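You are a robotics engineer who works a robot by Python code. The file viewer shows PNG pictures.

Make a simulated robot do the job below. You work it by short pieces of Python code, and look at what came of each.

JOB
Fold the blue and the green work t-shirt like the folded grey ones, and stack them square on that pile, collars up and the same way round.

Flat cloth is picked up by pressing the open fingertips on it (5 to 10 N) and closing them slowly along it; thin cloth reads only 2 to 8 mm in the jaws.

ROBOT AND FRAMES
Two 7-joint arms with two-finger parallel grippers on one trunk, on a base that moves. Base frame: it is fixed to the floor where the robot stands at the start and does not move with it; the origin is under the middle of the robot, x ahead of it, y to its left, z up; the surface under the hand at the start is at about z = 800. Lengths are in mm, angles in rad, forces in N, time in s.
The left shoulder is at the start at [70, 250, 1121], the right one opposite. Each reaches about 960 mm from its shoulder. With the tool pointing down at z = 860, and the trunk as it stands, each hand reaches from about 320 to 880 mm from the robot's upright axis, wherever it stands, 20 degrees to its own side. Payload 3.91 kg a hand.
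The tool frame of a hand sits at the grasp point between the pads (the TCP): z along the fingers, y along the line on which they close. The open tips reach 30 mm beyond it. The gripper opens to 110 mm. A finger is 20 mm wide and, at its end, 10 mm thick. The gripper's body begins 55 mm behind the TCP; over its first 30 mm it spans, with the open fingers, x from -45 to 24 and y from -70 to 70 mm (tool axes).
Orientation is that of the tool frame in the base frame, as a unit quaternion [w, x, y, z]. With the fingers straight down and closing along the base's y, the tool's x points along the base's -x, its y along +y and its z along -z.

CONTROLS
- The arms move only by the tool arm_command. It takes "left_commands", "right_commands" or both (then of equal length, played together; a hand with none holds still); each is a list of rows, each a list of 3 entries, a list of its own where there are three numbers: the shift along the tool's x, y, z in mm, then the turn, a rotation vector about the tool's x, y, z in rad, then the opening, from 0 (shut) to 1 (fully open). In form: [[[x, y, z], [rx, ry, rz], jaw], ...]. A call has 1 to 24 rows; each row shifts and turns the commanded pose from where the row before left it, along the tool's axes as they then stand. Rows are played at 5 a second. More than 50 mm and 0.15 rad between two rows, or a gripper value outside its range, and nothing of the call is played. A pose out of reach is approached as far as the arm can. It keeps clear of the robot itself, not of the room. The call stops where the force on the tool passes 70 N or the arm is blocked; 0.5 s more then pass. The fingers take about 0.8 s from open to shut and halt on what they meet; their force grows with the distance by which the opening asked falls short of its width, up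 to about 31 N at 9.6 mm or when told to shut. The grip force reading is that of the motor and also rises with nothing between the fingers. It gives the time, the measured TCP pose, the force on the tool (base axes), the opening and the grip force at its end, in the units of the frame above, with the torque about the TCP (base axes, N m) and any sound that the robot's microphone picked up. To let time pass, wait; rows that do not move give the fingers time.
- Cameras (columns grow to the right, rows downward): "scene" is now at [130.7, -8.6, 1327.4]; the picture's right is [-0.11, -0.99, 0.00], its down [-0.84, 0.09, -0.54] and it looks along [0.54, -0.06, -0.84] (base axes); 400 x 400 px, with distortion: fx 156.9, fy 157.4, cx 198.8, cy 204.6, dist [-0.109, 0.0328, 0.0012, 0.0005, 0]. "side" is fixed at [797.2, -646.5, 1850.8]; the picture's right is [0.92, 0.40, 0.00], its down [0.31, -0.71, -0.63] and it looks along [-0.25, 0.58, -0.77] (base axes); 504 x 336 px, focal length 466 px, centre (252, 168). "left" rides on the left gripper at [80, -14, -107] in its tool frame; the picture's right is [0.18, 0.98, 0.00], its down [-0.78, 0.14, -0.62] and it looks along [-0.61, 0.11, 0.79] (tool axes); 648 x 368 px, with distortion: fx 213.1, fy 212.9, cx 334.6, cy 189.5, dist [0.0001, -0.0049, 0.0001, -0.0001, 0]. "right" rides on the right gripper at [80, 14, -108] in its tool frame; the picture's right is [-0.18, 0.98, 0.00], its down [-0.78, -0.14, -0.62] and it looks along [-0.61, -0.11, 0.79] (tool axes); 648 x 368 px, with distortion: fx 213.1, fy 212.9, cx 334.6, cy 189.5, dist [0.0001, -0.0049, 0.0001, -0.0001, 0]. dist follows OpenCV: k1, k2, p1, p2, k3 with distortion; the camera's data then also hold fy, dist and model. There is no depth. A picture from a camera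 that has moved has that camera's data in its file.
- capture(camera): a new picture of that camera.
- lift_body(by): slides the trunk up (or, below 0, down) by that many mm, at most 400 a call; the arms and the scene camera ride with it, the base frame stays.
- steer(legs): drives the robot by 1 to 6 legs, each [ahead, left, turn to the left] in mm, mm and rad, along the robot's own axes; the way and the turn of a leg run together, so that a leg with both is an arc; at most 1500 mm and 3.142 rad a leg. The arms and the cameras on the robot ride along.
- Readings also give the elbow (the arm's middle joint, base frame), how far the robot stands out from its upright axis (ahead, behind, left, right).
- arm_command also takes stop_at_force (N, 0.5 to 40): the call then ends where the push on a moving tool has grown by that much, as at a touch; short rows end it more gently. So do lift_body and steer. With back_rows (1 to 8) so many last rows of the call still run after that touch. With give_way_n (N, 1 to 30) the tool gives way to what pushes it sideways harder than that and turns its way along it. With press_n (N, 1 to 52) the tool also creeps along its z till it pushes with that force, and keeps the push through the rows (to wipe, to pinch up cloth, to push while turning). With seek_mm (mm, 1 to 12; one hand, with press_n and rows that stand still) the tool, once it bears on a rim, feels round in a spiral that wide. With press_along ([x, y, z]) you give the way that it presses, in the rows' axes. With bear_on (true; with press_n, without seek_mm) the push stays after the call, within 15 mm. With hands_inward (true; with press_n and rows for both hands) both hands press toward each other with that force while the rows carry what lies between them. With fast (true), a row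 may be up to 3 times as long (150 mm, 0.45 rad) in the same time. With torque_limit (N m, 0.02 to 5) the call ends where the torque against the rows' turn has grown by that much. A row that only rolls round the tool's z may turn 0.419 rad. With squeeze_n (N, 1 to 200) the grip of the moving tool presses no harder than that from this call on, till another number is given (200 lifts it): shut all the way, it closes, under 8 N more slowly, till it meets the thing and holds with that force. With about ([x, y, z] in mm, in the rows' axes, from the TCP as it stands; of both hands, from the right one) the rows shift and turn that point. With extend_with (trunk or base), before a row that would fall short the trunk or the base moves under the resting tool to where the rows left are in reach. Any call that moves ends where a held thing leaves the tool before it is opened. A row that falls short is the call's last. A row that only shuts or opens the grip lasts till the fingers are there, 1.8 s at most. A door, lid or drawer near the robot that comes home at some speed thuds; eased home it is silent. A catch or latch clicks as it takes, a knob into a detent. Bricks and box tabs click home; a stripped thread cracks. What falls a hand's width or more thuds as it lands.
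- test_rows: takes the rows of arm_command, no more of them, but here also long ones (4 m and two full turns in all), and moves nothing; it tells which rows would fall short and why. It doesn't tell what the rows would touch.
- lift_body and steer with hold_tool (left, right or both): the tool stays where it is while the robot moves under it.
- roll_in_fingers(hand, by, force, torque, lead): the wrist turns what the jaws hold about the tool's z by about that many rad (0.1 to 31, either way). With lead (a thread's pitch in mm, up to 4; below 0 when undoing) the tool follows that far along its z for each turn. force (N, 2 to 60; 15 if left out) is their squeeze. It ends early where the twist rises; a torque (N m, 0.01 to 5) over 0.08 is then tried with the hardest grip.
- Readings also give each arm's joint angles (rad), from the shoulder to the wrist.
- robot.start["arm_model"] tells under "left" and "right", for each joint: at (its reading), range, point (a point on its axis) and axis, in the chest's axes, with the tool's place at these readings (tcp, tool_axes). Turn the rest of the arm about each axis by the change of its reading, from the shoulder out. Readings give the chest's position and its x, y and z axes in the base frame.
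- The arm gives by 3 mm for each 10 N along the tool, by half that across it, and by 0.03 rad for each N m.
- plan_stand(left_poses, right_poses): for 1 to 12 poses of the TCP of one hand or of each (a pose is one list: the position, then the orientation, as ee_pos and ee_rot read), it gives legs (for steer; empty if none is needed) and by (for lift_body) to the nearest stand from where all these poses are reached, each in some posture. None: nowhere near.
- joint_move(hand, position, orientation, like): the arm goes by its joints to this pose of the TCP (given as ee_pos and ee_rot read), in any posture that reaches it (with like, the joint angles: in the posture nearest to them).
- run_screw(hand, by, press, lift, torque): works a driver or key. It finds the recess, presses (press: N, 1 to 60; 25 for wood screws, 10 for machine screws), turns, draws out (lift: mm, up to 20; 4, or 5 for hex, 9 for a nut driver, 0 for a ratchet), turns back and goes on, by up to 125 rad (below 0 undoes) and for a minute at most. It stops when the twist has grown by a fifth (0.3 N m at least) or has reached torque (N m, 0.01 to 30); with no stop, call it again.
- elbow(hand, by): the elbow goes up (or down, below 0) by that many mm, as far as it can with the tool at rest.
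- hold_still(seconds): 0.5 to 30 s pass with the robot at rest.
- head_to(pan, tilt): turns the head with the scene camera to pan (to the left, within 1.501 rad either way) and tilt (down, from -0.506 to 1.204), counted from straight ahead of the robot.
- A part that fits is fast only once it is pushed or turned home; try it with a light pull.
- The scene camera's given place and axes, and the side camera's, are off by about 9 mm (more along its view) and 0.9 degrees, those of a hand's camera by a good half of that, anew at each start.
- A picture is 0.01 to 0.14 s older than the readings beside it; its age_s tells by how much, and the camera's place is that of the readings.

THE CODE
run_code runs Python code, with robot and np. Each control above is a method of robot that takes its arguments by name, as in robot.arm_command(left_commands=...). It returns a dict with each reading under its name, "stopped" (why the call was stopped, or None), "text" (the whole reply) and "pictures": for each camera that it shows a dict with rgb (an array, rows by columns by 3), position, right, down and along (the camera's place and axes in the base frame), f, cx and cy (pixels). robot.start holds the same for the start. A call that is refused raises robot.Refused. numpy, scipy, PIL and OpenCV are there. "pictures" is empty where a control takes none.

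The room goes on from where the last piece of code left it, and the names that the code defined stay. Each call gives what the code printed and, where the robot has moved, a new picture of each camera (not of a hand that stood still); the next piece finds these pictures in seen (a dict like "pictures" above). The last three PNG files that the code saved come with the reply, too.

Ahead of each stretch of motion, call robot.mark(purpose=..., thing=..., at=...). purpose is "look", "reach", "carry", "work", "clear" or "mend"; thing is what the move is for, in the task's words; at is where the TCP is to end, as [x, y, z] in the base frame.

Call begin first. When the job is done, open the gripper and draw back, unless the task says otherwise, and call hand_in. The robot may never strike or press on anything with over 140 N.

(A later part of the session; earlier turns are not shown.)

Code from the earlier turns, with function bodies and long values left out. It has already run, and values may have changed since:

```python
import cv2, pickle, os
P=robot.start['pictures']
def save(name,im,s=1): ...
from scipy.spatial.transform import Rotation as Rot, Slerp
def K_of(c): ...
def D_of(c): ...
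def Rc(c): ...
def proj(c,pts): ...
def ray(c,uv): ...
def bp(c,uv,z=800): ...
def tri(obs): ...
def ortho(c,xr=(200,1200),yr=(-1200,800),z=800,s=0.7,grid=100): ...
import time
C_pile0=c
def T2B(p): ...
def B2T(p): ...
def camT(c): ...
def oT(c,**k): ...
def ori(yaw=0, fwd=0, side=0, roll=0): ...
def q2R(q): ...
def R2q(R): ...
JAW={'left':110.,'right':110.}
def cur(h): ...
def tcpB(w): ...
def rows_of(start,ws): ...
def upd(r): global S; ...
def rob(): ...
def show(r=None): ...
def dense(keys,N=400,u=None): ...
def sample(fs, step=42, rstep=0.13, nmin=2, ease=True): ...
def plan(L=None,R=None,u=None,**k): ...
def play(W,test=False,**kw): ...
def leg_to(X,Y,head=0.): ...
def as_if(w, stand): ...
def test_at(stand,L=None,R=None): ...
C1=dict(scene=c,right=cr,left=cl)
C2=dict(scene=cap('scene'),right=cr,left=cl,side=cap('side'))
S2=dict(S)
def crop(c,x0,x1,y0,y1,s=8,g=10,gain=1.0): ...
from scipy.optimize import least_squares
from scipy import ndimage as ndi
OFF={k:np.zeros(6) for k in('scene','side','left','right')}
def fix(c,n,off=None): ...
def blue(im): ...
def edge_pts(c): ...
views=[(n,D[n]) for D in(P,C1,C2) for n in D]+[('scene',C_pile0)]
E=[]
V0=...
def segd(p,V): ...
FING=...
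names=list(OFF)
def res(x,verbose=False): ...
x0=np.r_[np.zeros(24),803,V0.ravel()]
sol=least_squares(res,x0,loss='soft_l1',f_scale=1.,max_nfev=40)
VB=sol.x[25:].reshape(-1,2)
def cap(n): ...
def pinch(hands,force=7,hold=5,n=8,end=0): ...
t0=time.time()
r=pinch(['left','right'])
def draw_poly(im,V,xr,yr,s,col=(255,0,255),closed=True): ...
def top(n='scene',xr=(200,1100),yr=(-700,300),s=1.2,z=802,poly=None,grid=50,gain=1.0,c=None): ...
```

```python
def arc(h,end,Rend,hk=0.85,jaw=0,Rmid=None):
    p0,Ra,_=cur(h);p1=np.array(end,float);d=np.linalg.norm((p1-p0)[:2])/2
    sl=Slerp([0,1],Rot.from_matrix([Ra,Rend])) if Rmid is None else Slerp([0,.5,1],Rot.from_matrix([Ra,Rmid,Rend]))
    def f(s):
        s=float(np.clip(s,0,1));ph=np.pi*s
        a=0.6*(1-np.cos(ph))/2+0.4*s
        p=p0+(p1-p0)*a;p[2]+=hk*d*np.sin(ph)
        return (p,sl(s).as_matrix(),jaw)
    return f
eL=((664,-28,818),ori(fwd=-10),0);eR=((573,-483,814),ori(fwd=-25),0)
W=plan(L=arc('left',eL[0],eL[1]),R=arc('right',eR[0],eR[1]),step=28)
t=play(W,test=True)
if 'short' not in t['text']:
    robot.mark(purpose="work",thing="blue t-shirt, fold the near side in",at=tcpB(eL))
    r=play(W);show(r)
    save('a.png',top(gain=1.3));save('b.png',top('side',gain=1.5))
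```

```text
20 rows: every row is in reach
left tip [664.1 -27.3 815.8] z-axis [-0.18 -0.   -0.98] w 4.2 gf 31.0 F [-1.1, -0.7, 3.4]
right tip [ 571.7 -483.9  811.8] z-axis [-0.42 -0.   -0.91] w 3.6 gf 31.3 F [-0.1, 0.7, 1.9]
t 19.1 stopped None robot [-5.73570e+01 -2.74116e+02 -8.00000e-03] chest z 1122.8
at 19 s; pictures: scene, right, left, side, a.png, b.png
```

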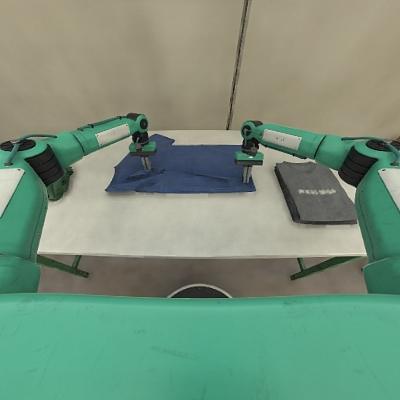

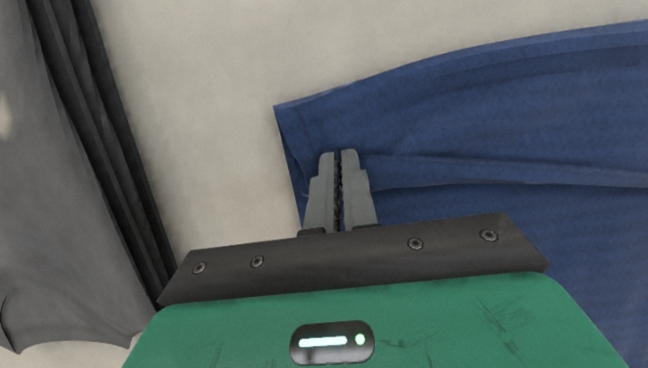

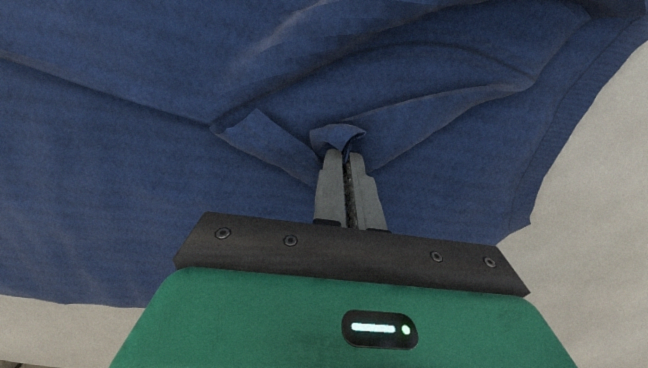

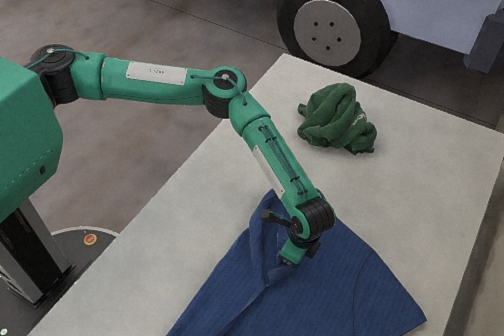

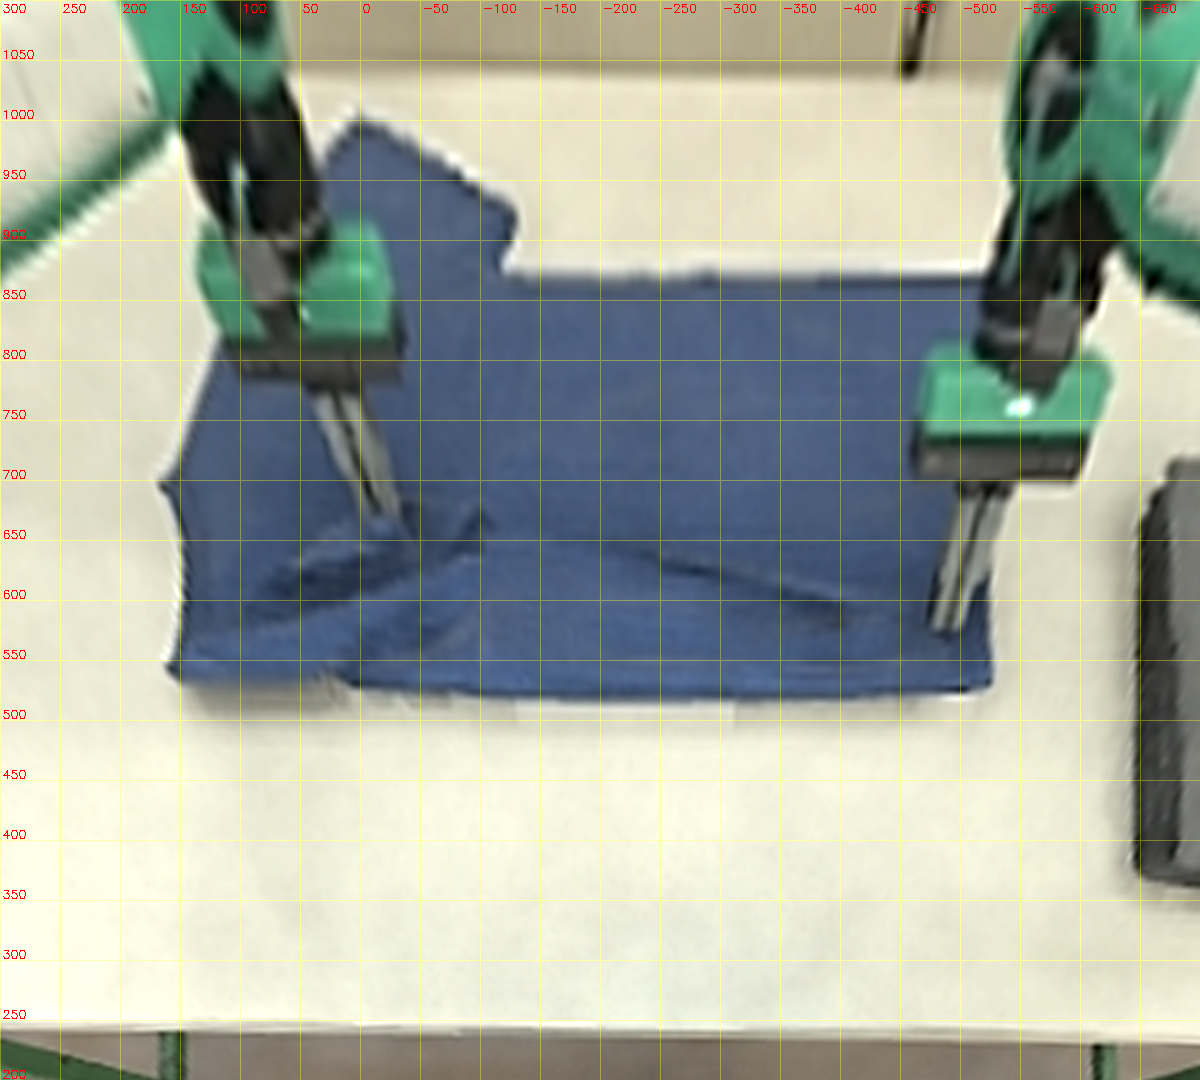

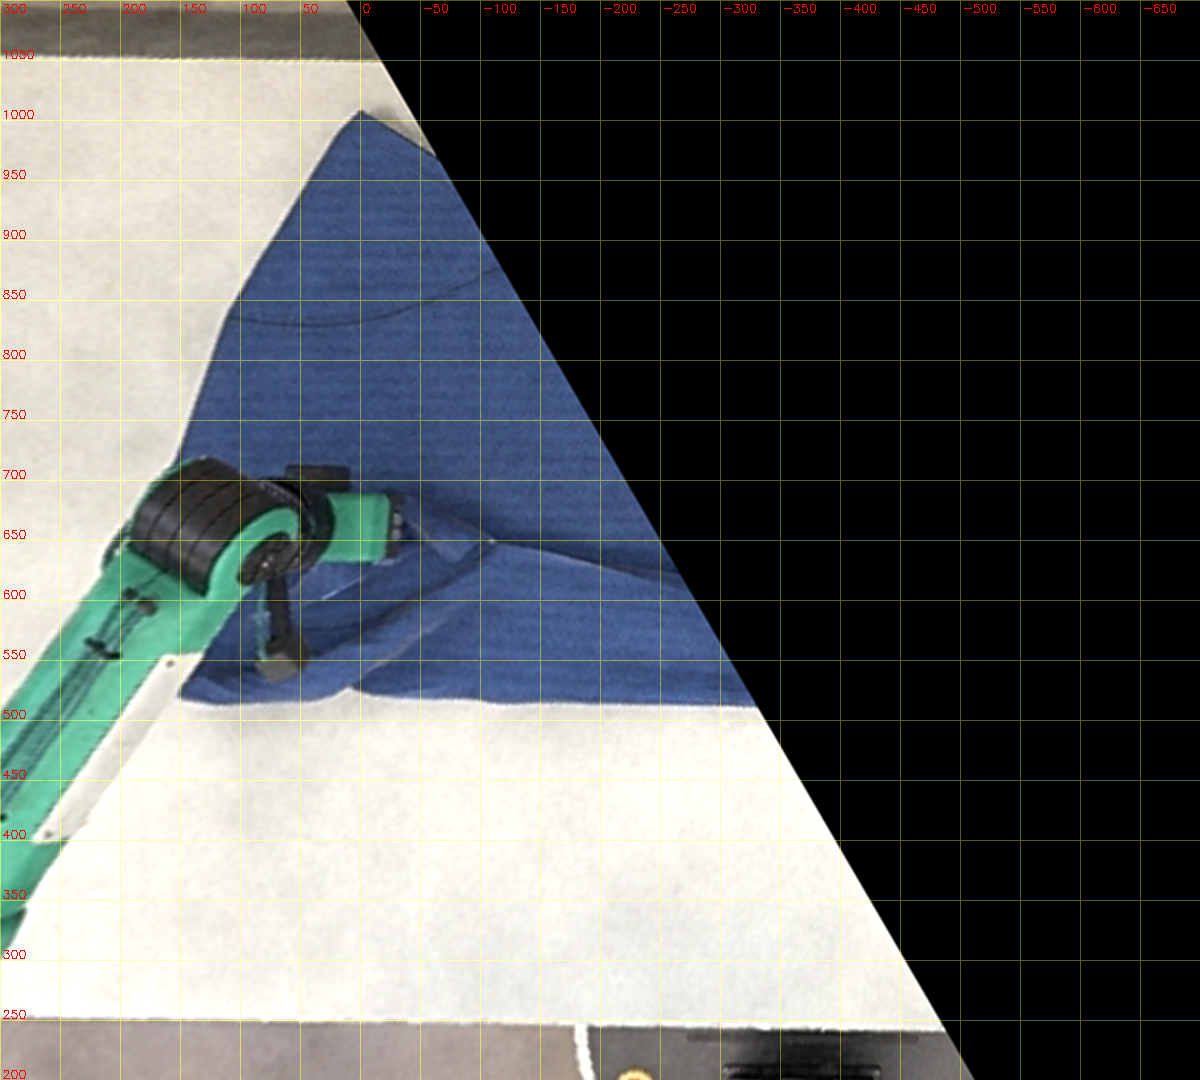

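```python
robot.mark(purpose="mend",thing="blue t-shirt, near fold lies too far in",at=tcpB(((600,-28,830),ori(fwd=-50),0)))
r=upd(robot.steer(legs=[leg_to(160,-274,0)],hold_tool='both'));show(r)
L=[((560,-28,890),ori(fwd=-25),0),((455,-28,925),ori(fwd=-35),0),((500,-28,880),ori(fwd=-45),0),((590,-28,832),ori(fwd=-52),0)]
R=[((520,-485,845),ori(fwd=-30),0),((462,-487,862),ori(fwd=-38),0),((485,-487,845),ori(fwd=-46),0),((525,-487,828),ori(fwd=-52),0)]
W=plan(L=L,R=R,u=[0,.27,.55,.75,1],step=28)
t=play(W,test=True)
if 'short' not in t['text']:
    r=play(W);show(r)
    save('a.png',top(gain=1.3));save('b.png',top('side',gain=1.5))
```

```text
left tip [664.1 -27.  815. ] z-axis [-0.18  0.   -0.98] w 4.2 gf 30.6 F [0.0, -0.6, 2.7]
right tip [ 572.7 -483.8  811.9] z-axis [-0.42 -0.   -0.91] w 3.6 gf 30.6 F [0.9, 0.6, 2.4]
t 24.1 stopped None robot [ 1.59136e+02 -2.75110e+02  2.00000e-03] chest z 1122.8
16 rows: every row is in reach
left tip [590.1 -28.2 831.6] z-axis [-0.79  0.   -0.61] w 4.2 gf 31.0 F [0.2, -0.1, -0.2]
right tip [ 524.8 -486.6  828. ] z-axis [-0.79  0.   -0.61] w 3.6 gf 30.7 F [0.0, 0.4, 0.7]
t 27.7 stopped None robot [ 1.59037e+02 -2.75122e+02  2.00000e-03] chest z 1122.8
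at 28 s; pictures: scene, right, left, side, a.png, b.png
```

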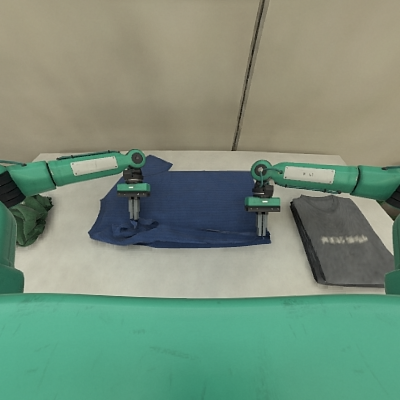

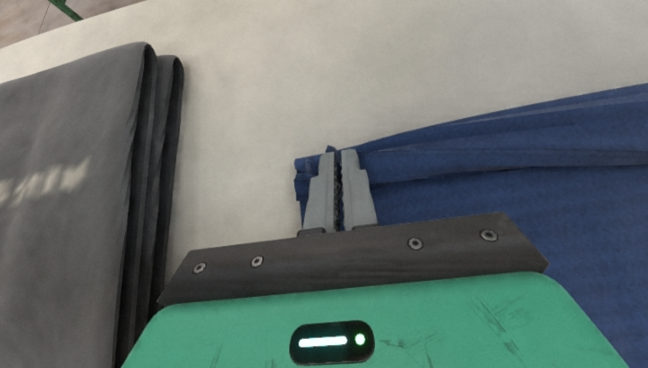

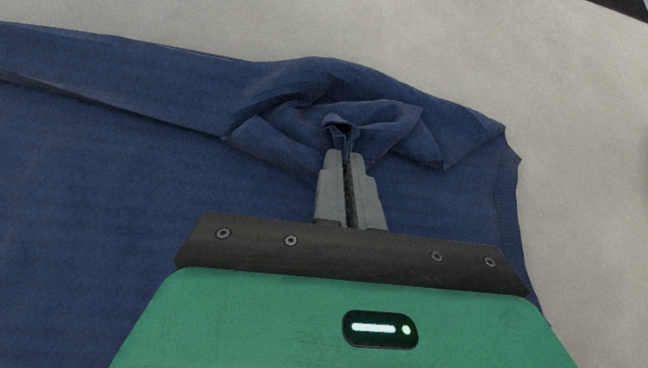

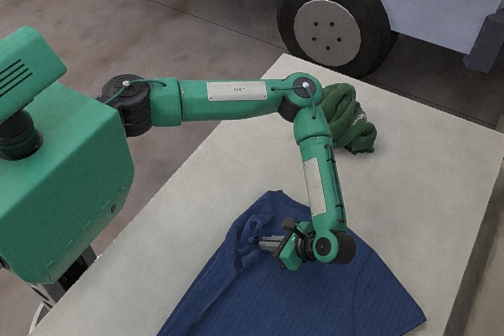

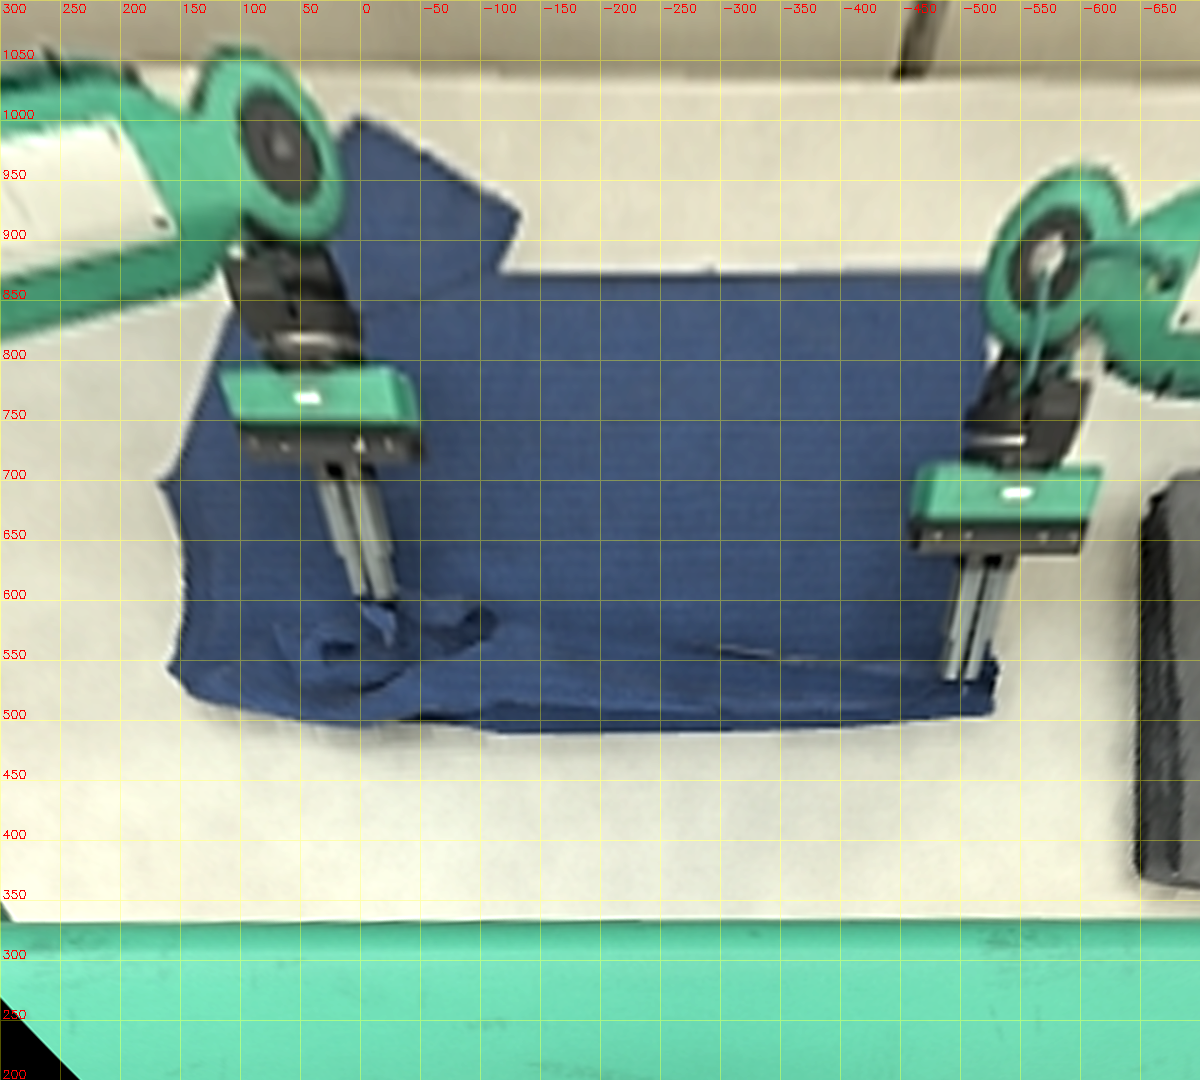

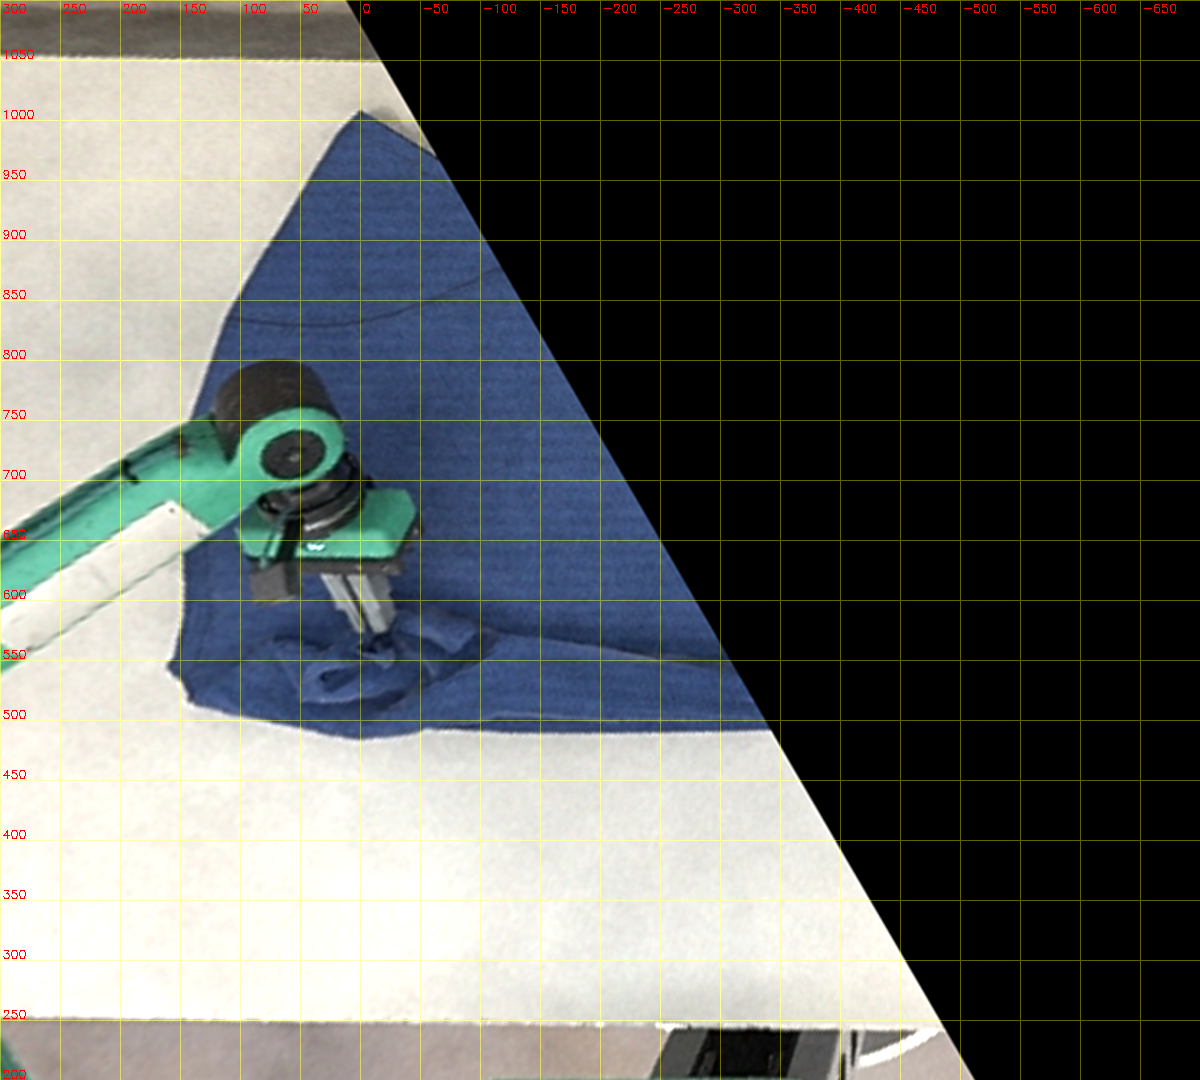

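```python
W=plan(L=[((645,-30,828),ori(fwd=-52),0)],R=[((560,-492,822),ori(fwd=-52),0)],step=14)
r=play(W);show(r)
kz=dict(xr=(430,830),yr=(-620,230),s=1.5)
save('a.png',np.vstack([top(gain=1.4,**kz),top('side',gain=1.6,**kz)]))
save('b.png',np.vstack([crop(cap('left'),100,560,20,240,3,0,1.7),crop(cap('right'),188,648,20,240,3,0,1.7)]))
```

```text
left tip [645.3 -30.6 828.2] z-axis [-0.79 -0.   -0.62] w 4.2 gf 30.9 F [0.0, -0.3, -0.1]
right tip [ 560.5 -492.   822. ] z-axis [-0.79 -0.   -0.62] w 3.6 gf 31.0 F [-0.5, 0.6, 2.0]
t 29.1 stopped None robot [ 1.59037e+02 -2.75122e+02  2.00000e-03] chest z 1123.6
at 30 s; pictures: scene, right, left, side, a.png, b.png
```

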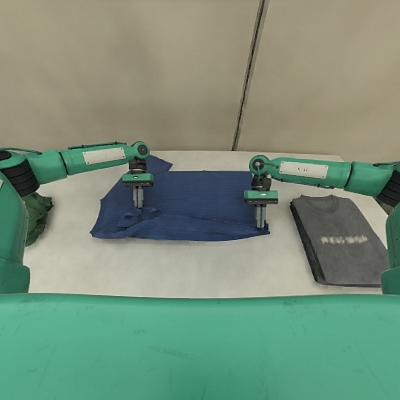

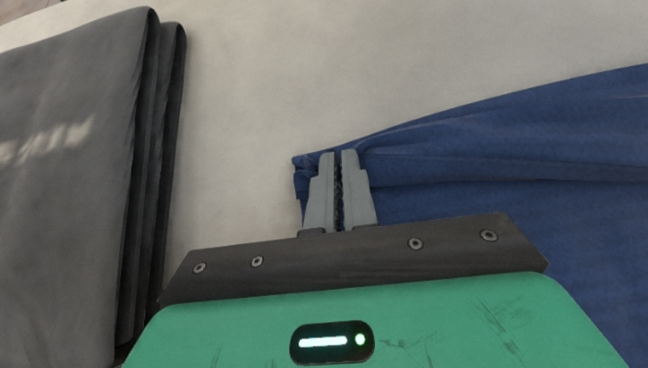

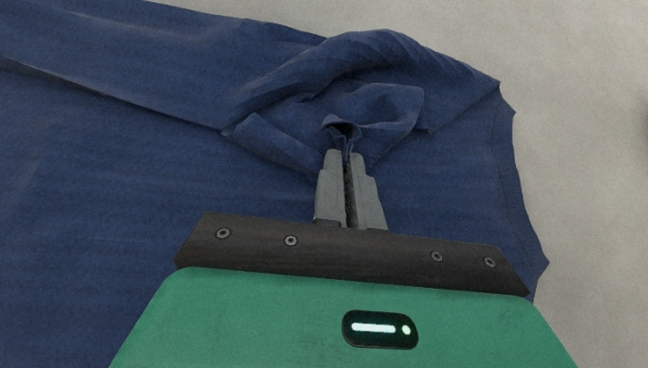

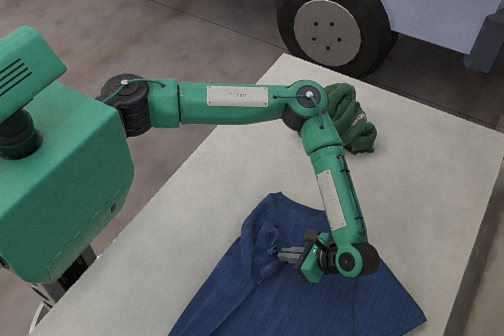

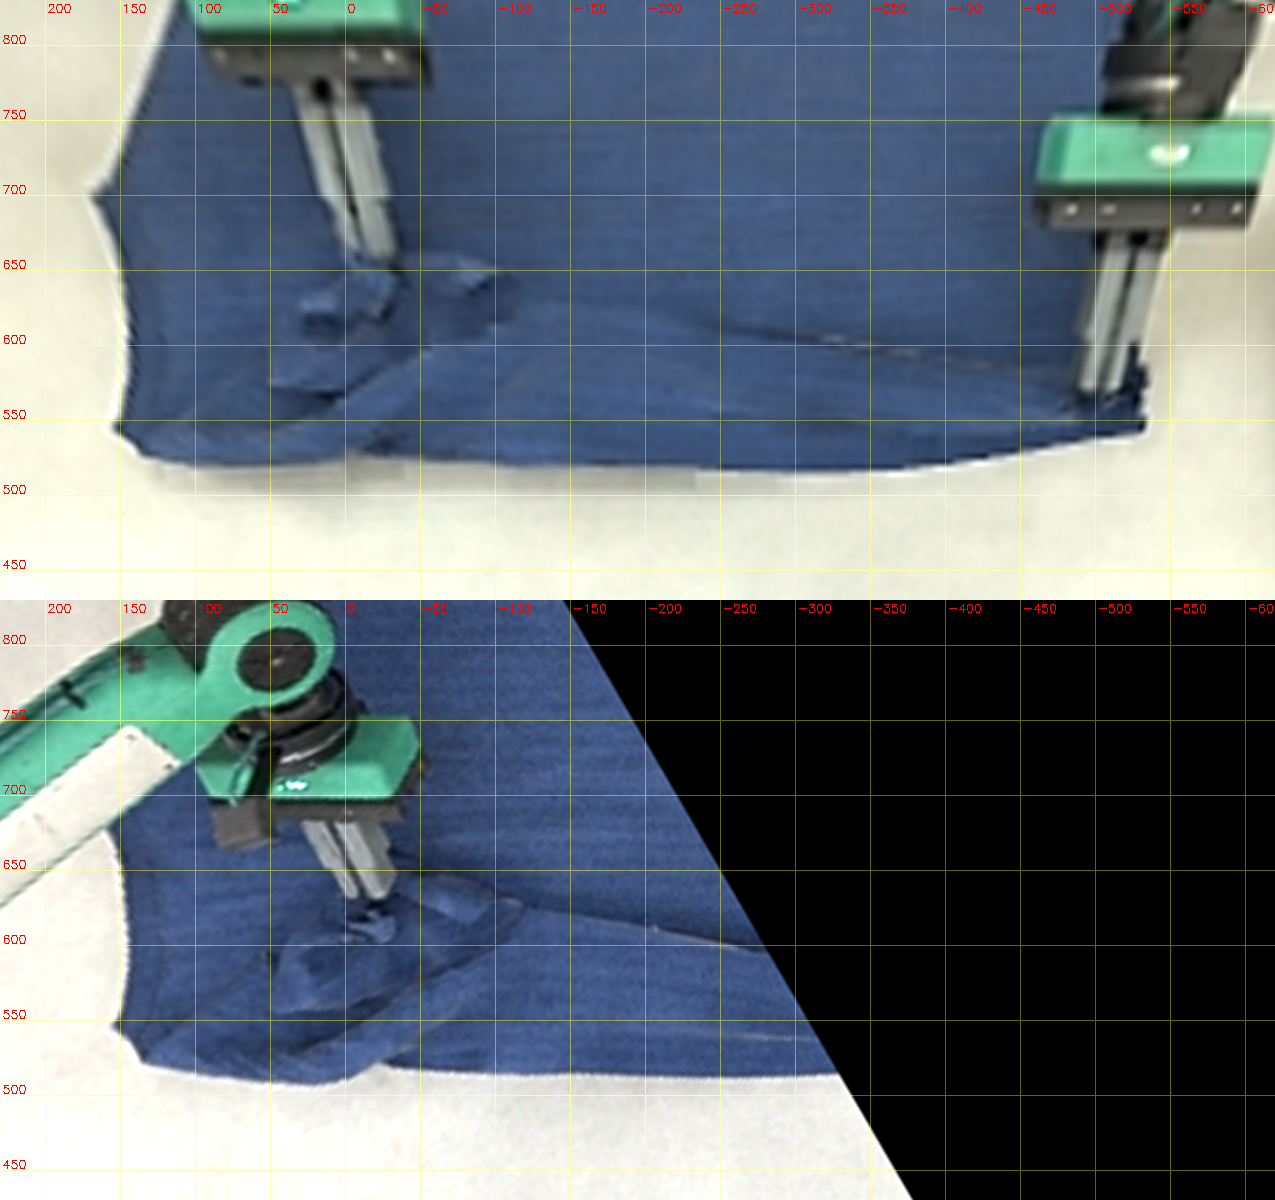

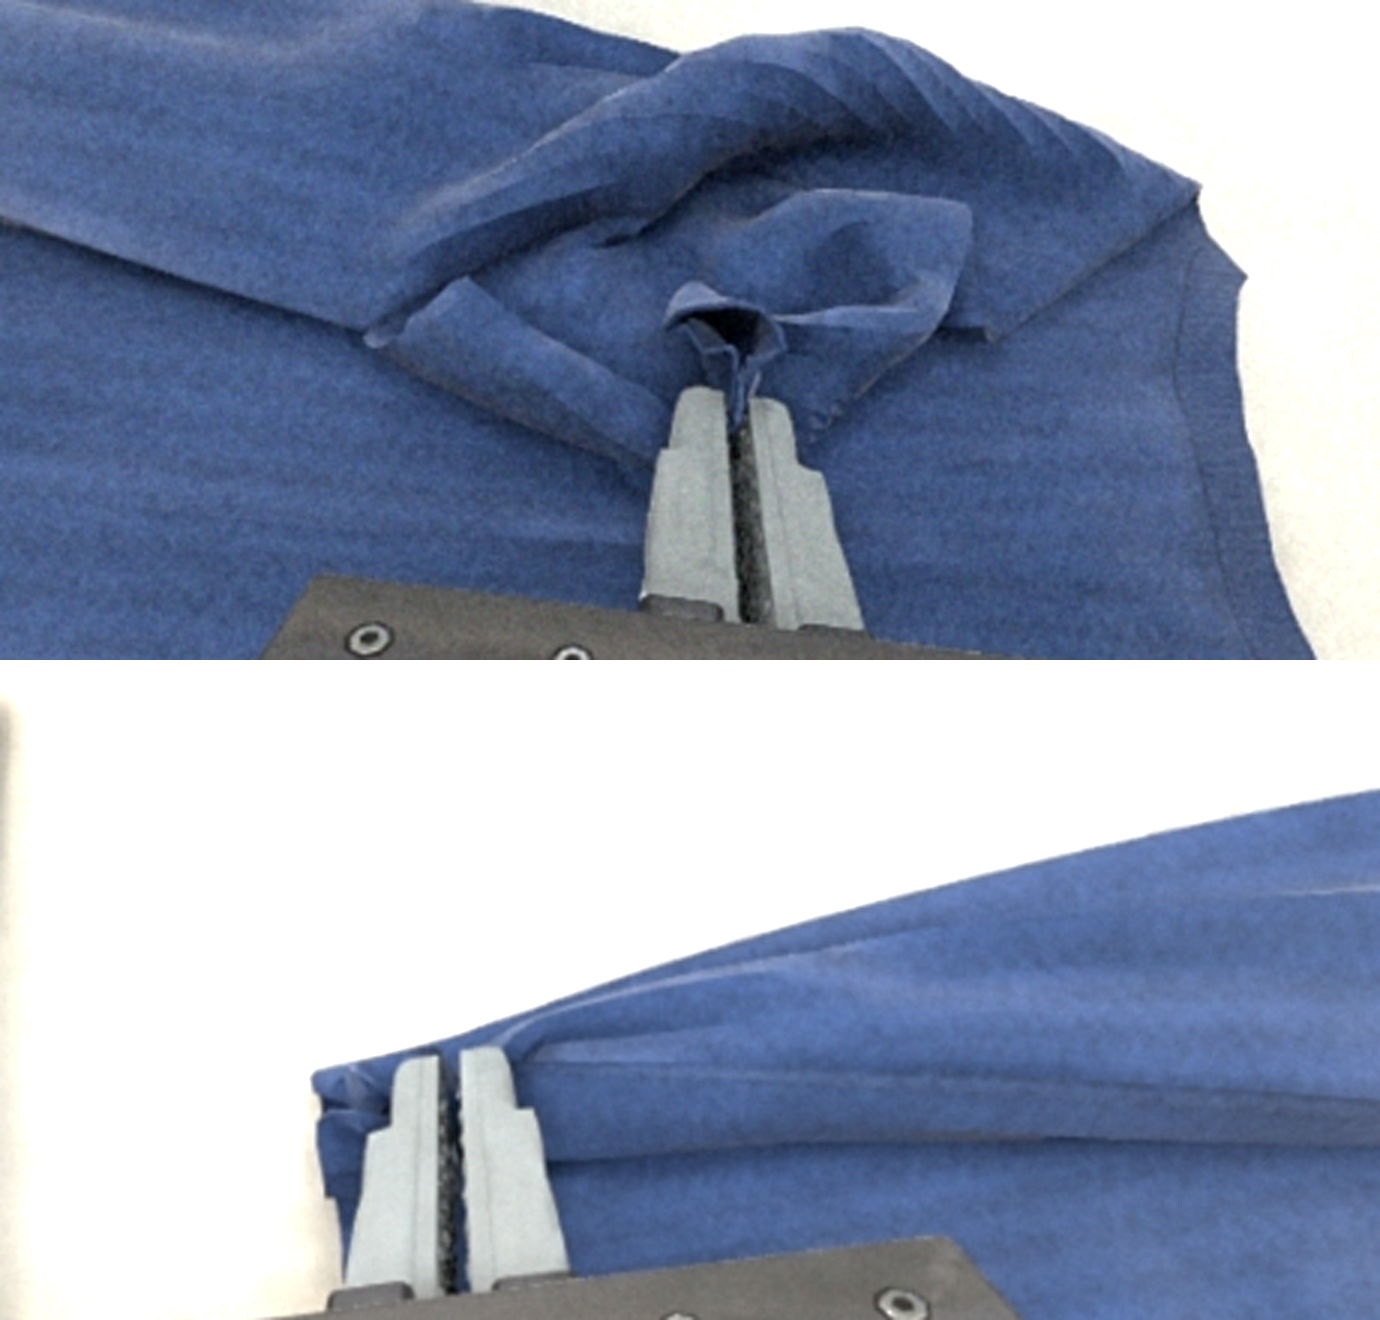

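```python
robot.mark(purpose="mend",thing="blue t-shirt, open the bunched near flap out flat",at=tcpB(((300,-28,810),ori(),0)))
r=upd(robot.steer(legs=[leg_to(-45,-274,0)],hold_tool='both'));show(r)
L=[((590,-28,920),ori(fwd=-25),0),((490,-28,965),ori(fwd=-5),0),((375,-28,905),ori(fwd=0),0),((298,-28,812),ori(fwd=0),0)]
R=[((540,-488,865),ori(fwd=-30),0),((485,-486,885),ori(fwd=-5),0),((425,-486,855),ori(fwd=10),0),((380,-487,810),ori(fwd=10),0)]
W=plan(L=L,R=R,u=[0,.25,.5,.75,1],step=32)
t=play(W,test=True)
if 'short' not in t['text']:
    r=play(W);show(r)
    save('a.png',top(gain=1.3));save('b.png',top('side',gain=1.5))
```

```text
left tip [647.1 -30.2 828.2] z-axis [-0.79 -0.   -0.62] w 4.2 gf 30.7 F [0.0, -0.1, -0.1]
right tip [ 561.8 -491.7  822.2] z-axis [-0.78 -0.   -0.62] w 3.6 gf 31.2 F [0.1, 0.5, 1.6]
t 32.9 stopped None robot [ 3.47850e+01 -2.72818e+02  1.00000e-03] chest z 1121.7
17 rows: left hand would fall short: row 13, 14, 15, 16, 17 (row 13: joint 4 at its end (1 is at the shoulder); short by 19.0 mm and 0.017 rad; the last pose is in reach with the trunk moved by 150.0 mm; with extend_with the robot looks for a place from which the rows are in reach)
right hand would fall short: row 14, 15, 16 (row 14: joint 4 at its end (1 is at the shoulder); short by 6.0 mm and 0.0 rad; the last pose is in reach with the trunk moved by 50.0 mm; with extend_with the robot looks for a place from which the rows are in reach)
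at 33 s; pictures: scene, side
```

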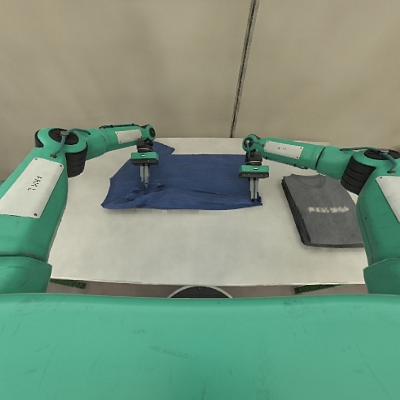

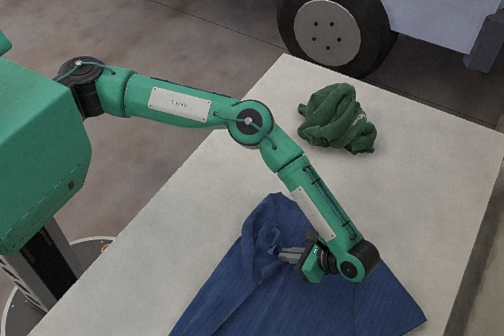

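```python
L=[((600,-28,910),ori(fwd=-30),0),((530,-28,955),ori(fwd=-10),0)]
R=[((548,-488,858),ori(fwd=-30),0),((522,-486,875),ori(fwd=-10),0)]
r=play(plan(L=L,R=R,u=[0,.5,1],step=32));show(r)
r=upd(robot.steer(legs=[leg_to(-45,-273,0)]));show(r)
L=[((375,-28,905),ori(fwd=-5),0),((298,-28,812),ori(fwd=-5),0)]
R=[((410,-486,848),ori(fwd=5),0),((380,-487,810),ori(fwd=10),0)]
W=plan(L=L,R=R,u=[0,.5,1],step=28)
t=play(W,test=True)
if 'short' not in t['text']:
    r=play(W);show(r)
    save('a.png',top(gain=1.3));save('b.png',top('side',gain=1.5))
```

```text
left tip [528.5 -28.3 955.2] z-axis [-0.17 -0.   -0.98] w 4.2 gf 30.7 F [-0.1, -0.4, -0.4]
right tip [ 521.8 -485.5  875.2] z-axis [-0.18  0.   -0.98] w 3.6 gf 30.7 F [0.1, 0.0, 0.0]
t 35.7 stopped None robot [ 3.48840e+01 -2.72806e+02  1.00000e-03] chest z 1120.9
left tip [449.8 -29.1 954.7] z-axis [-0.17 -0.   -0.98] w 4.2 gf 30.9 F [0.3, -0.5, -0.2]
right tip [ 441.9 -486.3  874.7] z-axis [-0.18  0.   -0.98] w 3.6 gf 31.3 F [0.2, 0.3, 0.1]
t 37.5 stopped None robot [ -45.517 -274.684    0.   ] chest z 1120.8
9 rows: every row is in reach
left tip [297.1 -28.4 812.5] z-axis [-0.09 -0.   -1.  ] w 4.2 gf 30.6 F [0.9, -0.5, 0.6]
right tip [ 379.4 -487.5  810.4] z-axis [ 0.18  0.   -0.98] w 3.6 gf 31.0 F [0.3, 0.7, -0.2]
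t 40.0 stopped None robot [ -45.406 -274.772    0.   ] chest z 1121.6
at 40 s; pictures: scene, right, left, side, a.png, b.png
```

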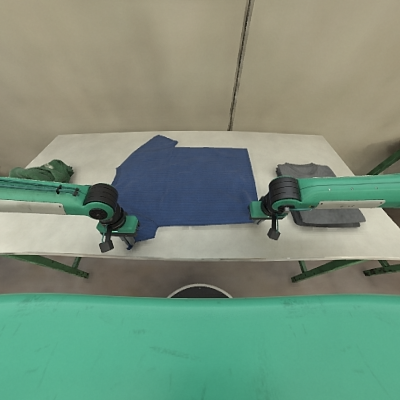

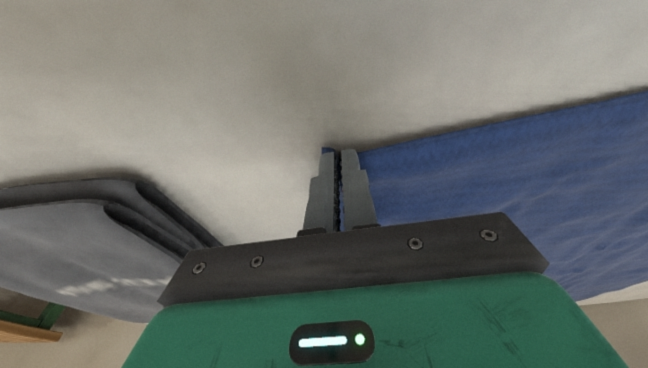

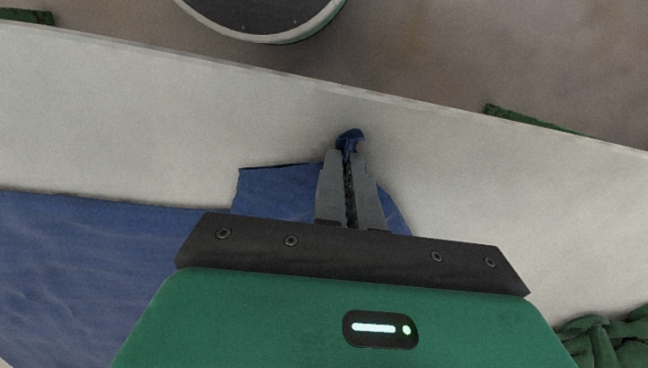

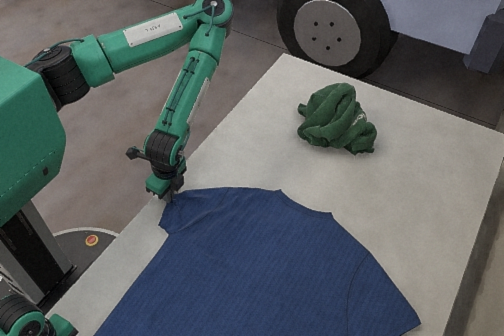

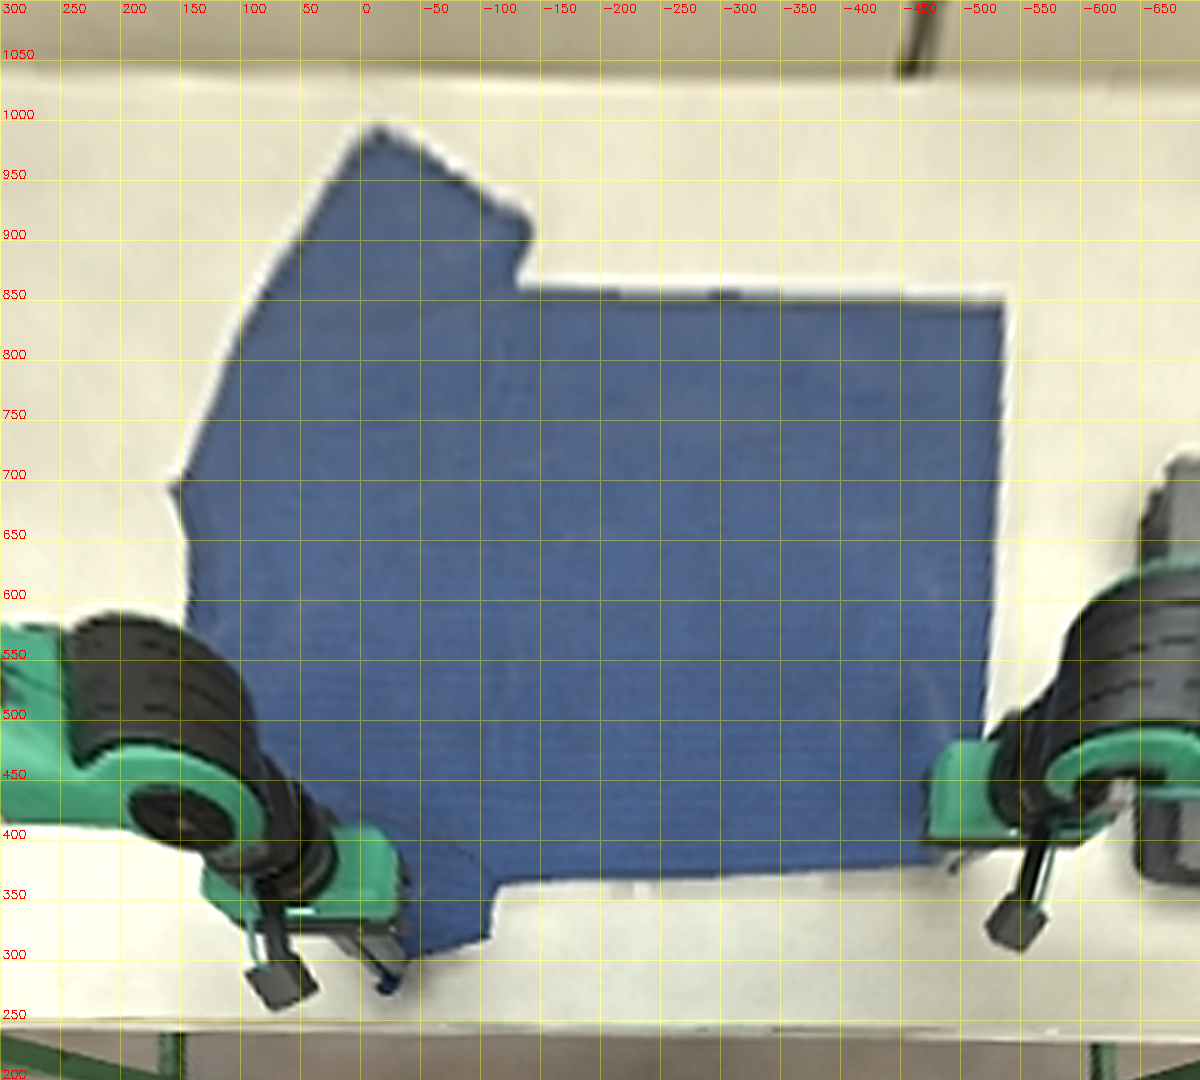

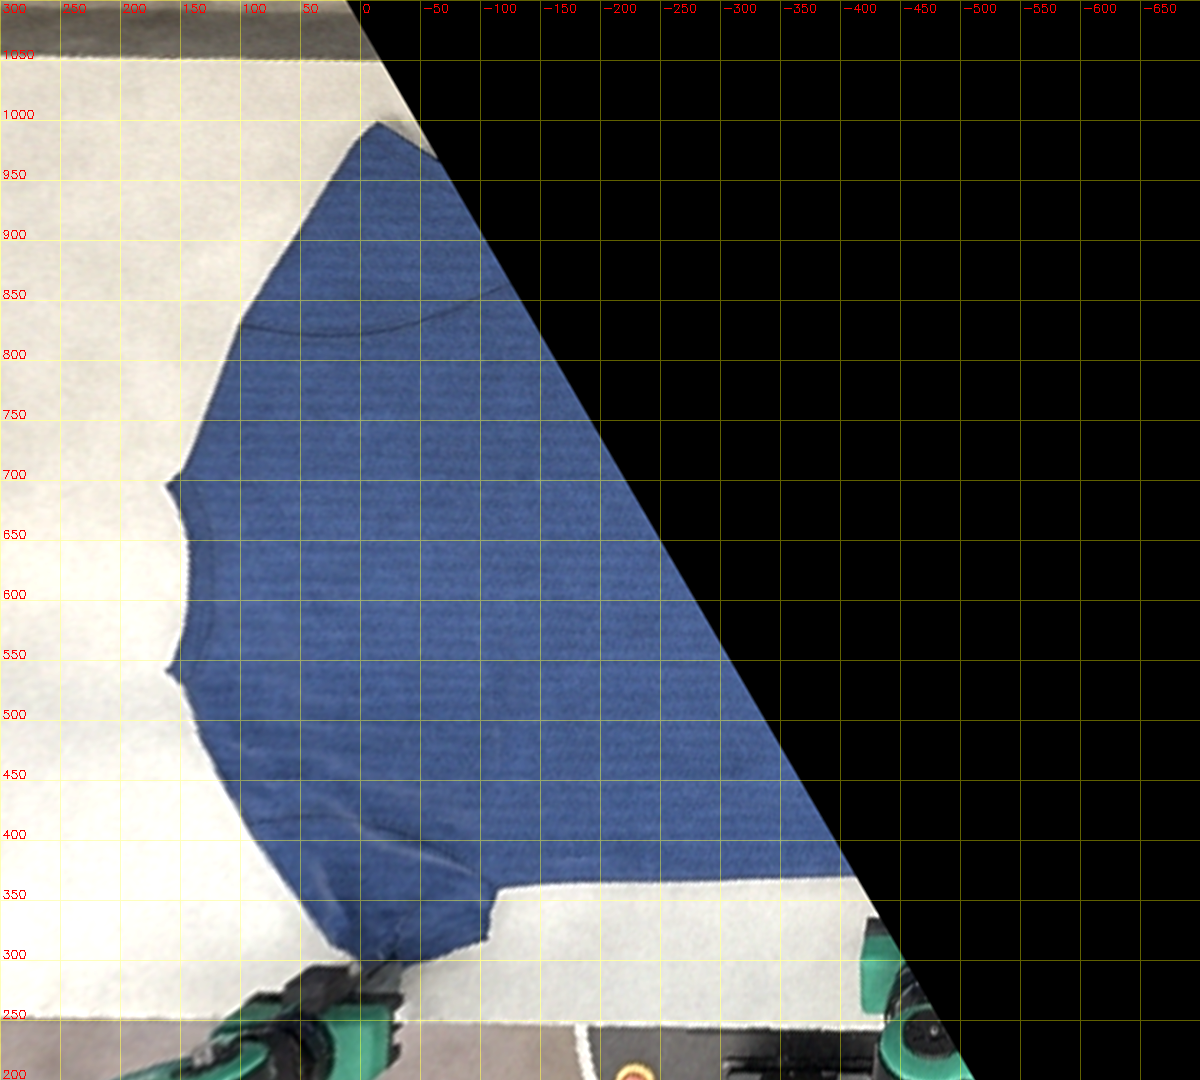

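```python
def release(hands,w=55,n=3):
    kw={h+'_commands':[[[0,0,0],[0,0,0],float(a)] for a in np.linspace(JAW[h]/110,w/110,n+1)[1:]]+[[[0,0,0],[0,0,0],w/110]] for h in hands}
    r=upd(robot.arm_command(**kw))
    for h in hands: JAW[h]=w
    return r
r=release(['left','right'],50)
robot.mark(purpose="reach",thing="blue t-shirt, near sleeve and hem corner",at=tcpB(((295,-25,805),ori(-80),45)))
L=[((297,-28,845),ori(-15,fwd=-5),50),((295,-25,850),ori(-80,fwd=0),45)]
R=[((380,-487,845),ori(-15,fwd=5),50),((385,-495,850),ori(-90),45)]
W=plan(L=L,R=R,u=[0,.25,1])
t=play(W,test=True)
if 'short' not in t['text']:
    r=play(W);show(r)
    save('a.png',top(gain=1.3))
    save('b.png',np.hstack([top('left',xr=(220,480),yr=(-180,120),s=2,grid=20,gain=1.3),top('right',xr=(300,560),yr=(-630,-330),s=2,grid=20,gain=1.3)]))
```

```text
14 rows: every row is in reach
left tip [297.4 -24.9 849.5] z-axis [-0.  0. -1.] w 44.2 gf 0.0 F [-0.1, -0.3, 0.2]
right tip [ 385.3 -495.2  850.6] z-axis [ 0.  0. -1.] w 46.6 gf 0.1 F [0.1, 0.0, 0.1]
t 50.1 stopped None robot [ -45.406 -274.772    0.   ] chest z 1120.4
at 50 s; pictures: scene, right, left, side, a.png, b.png
```

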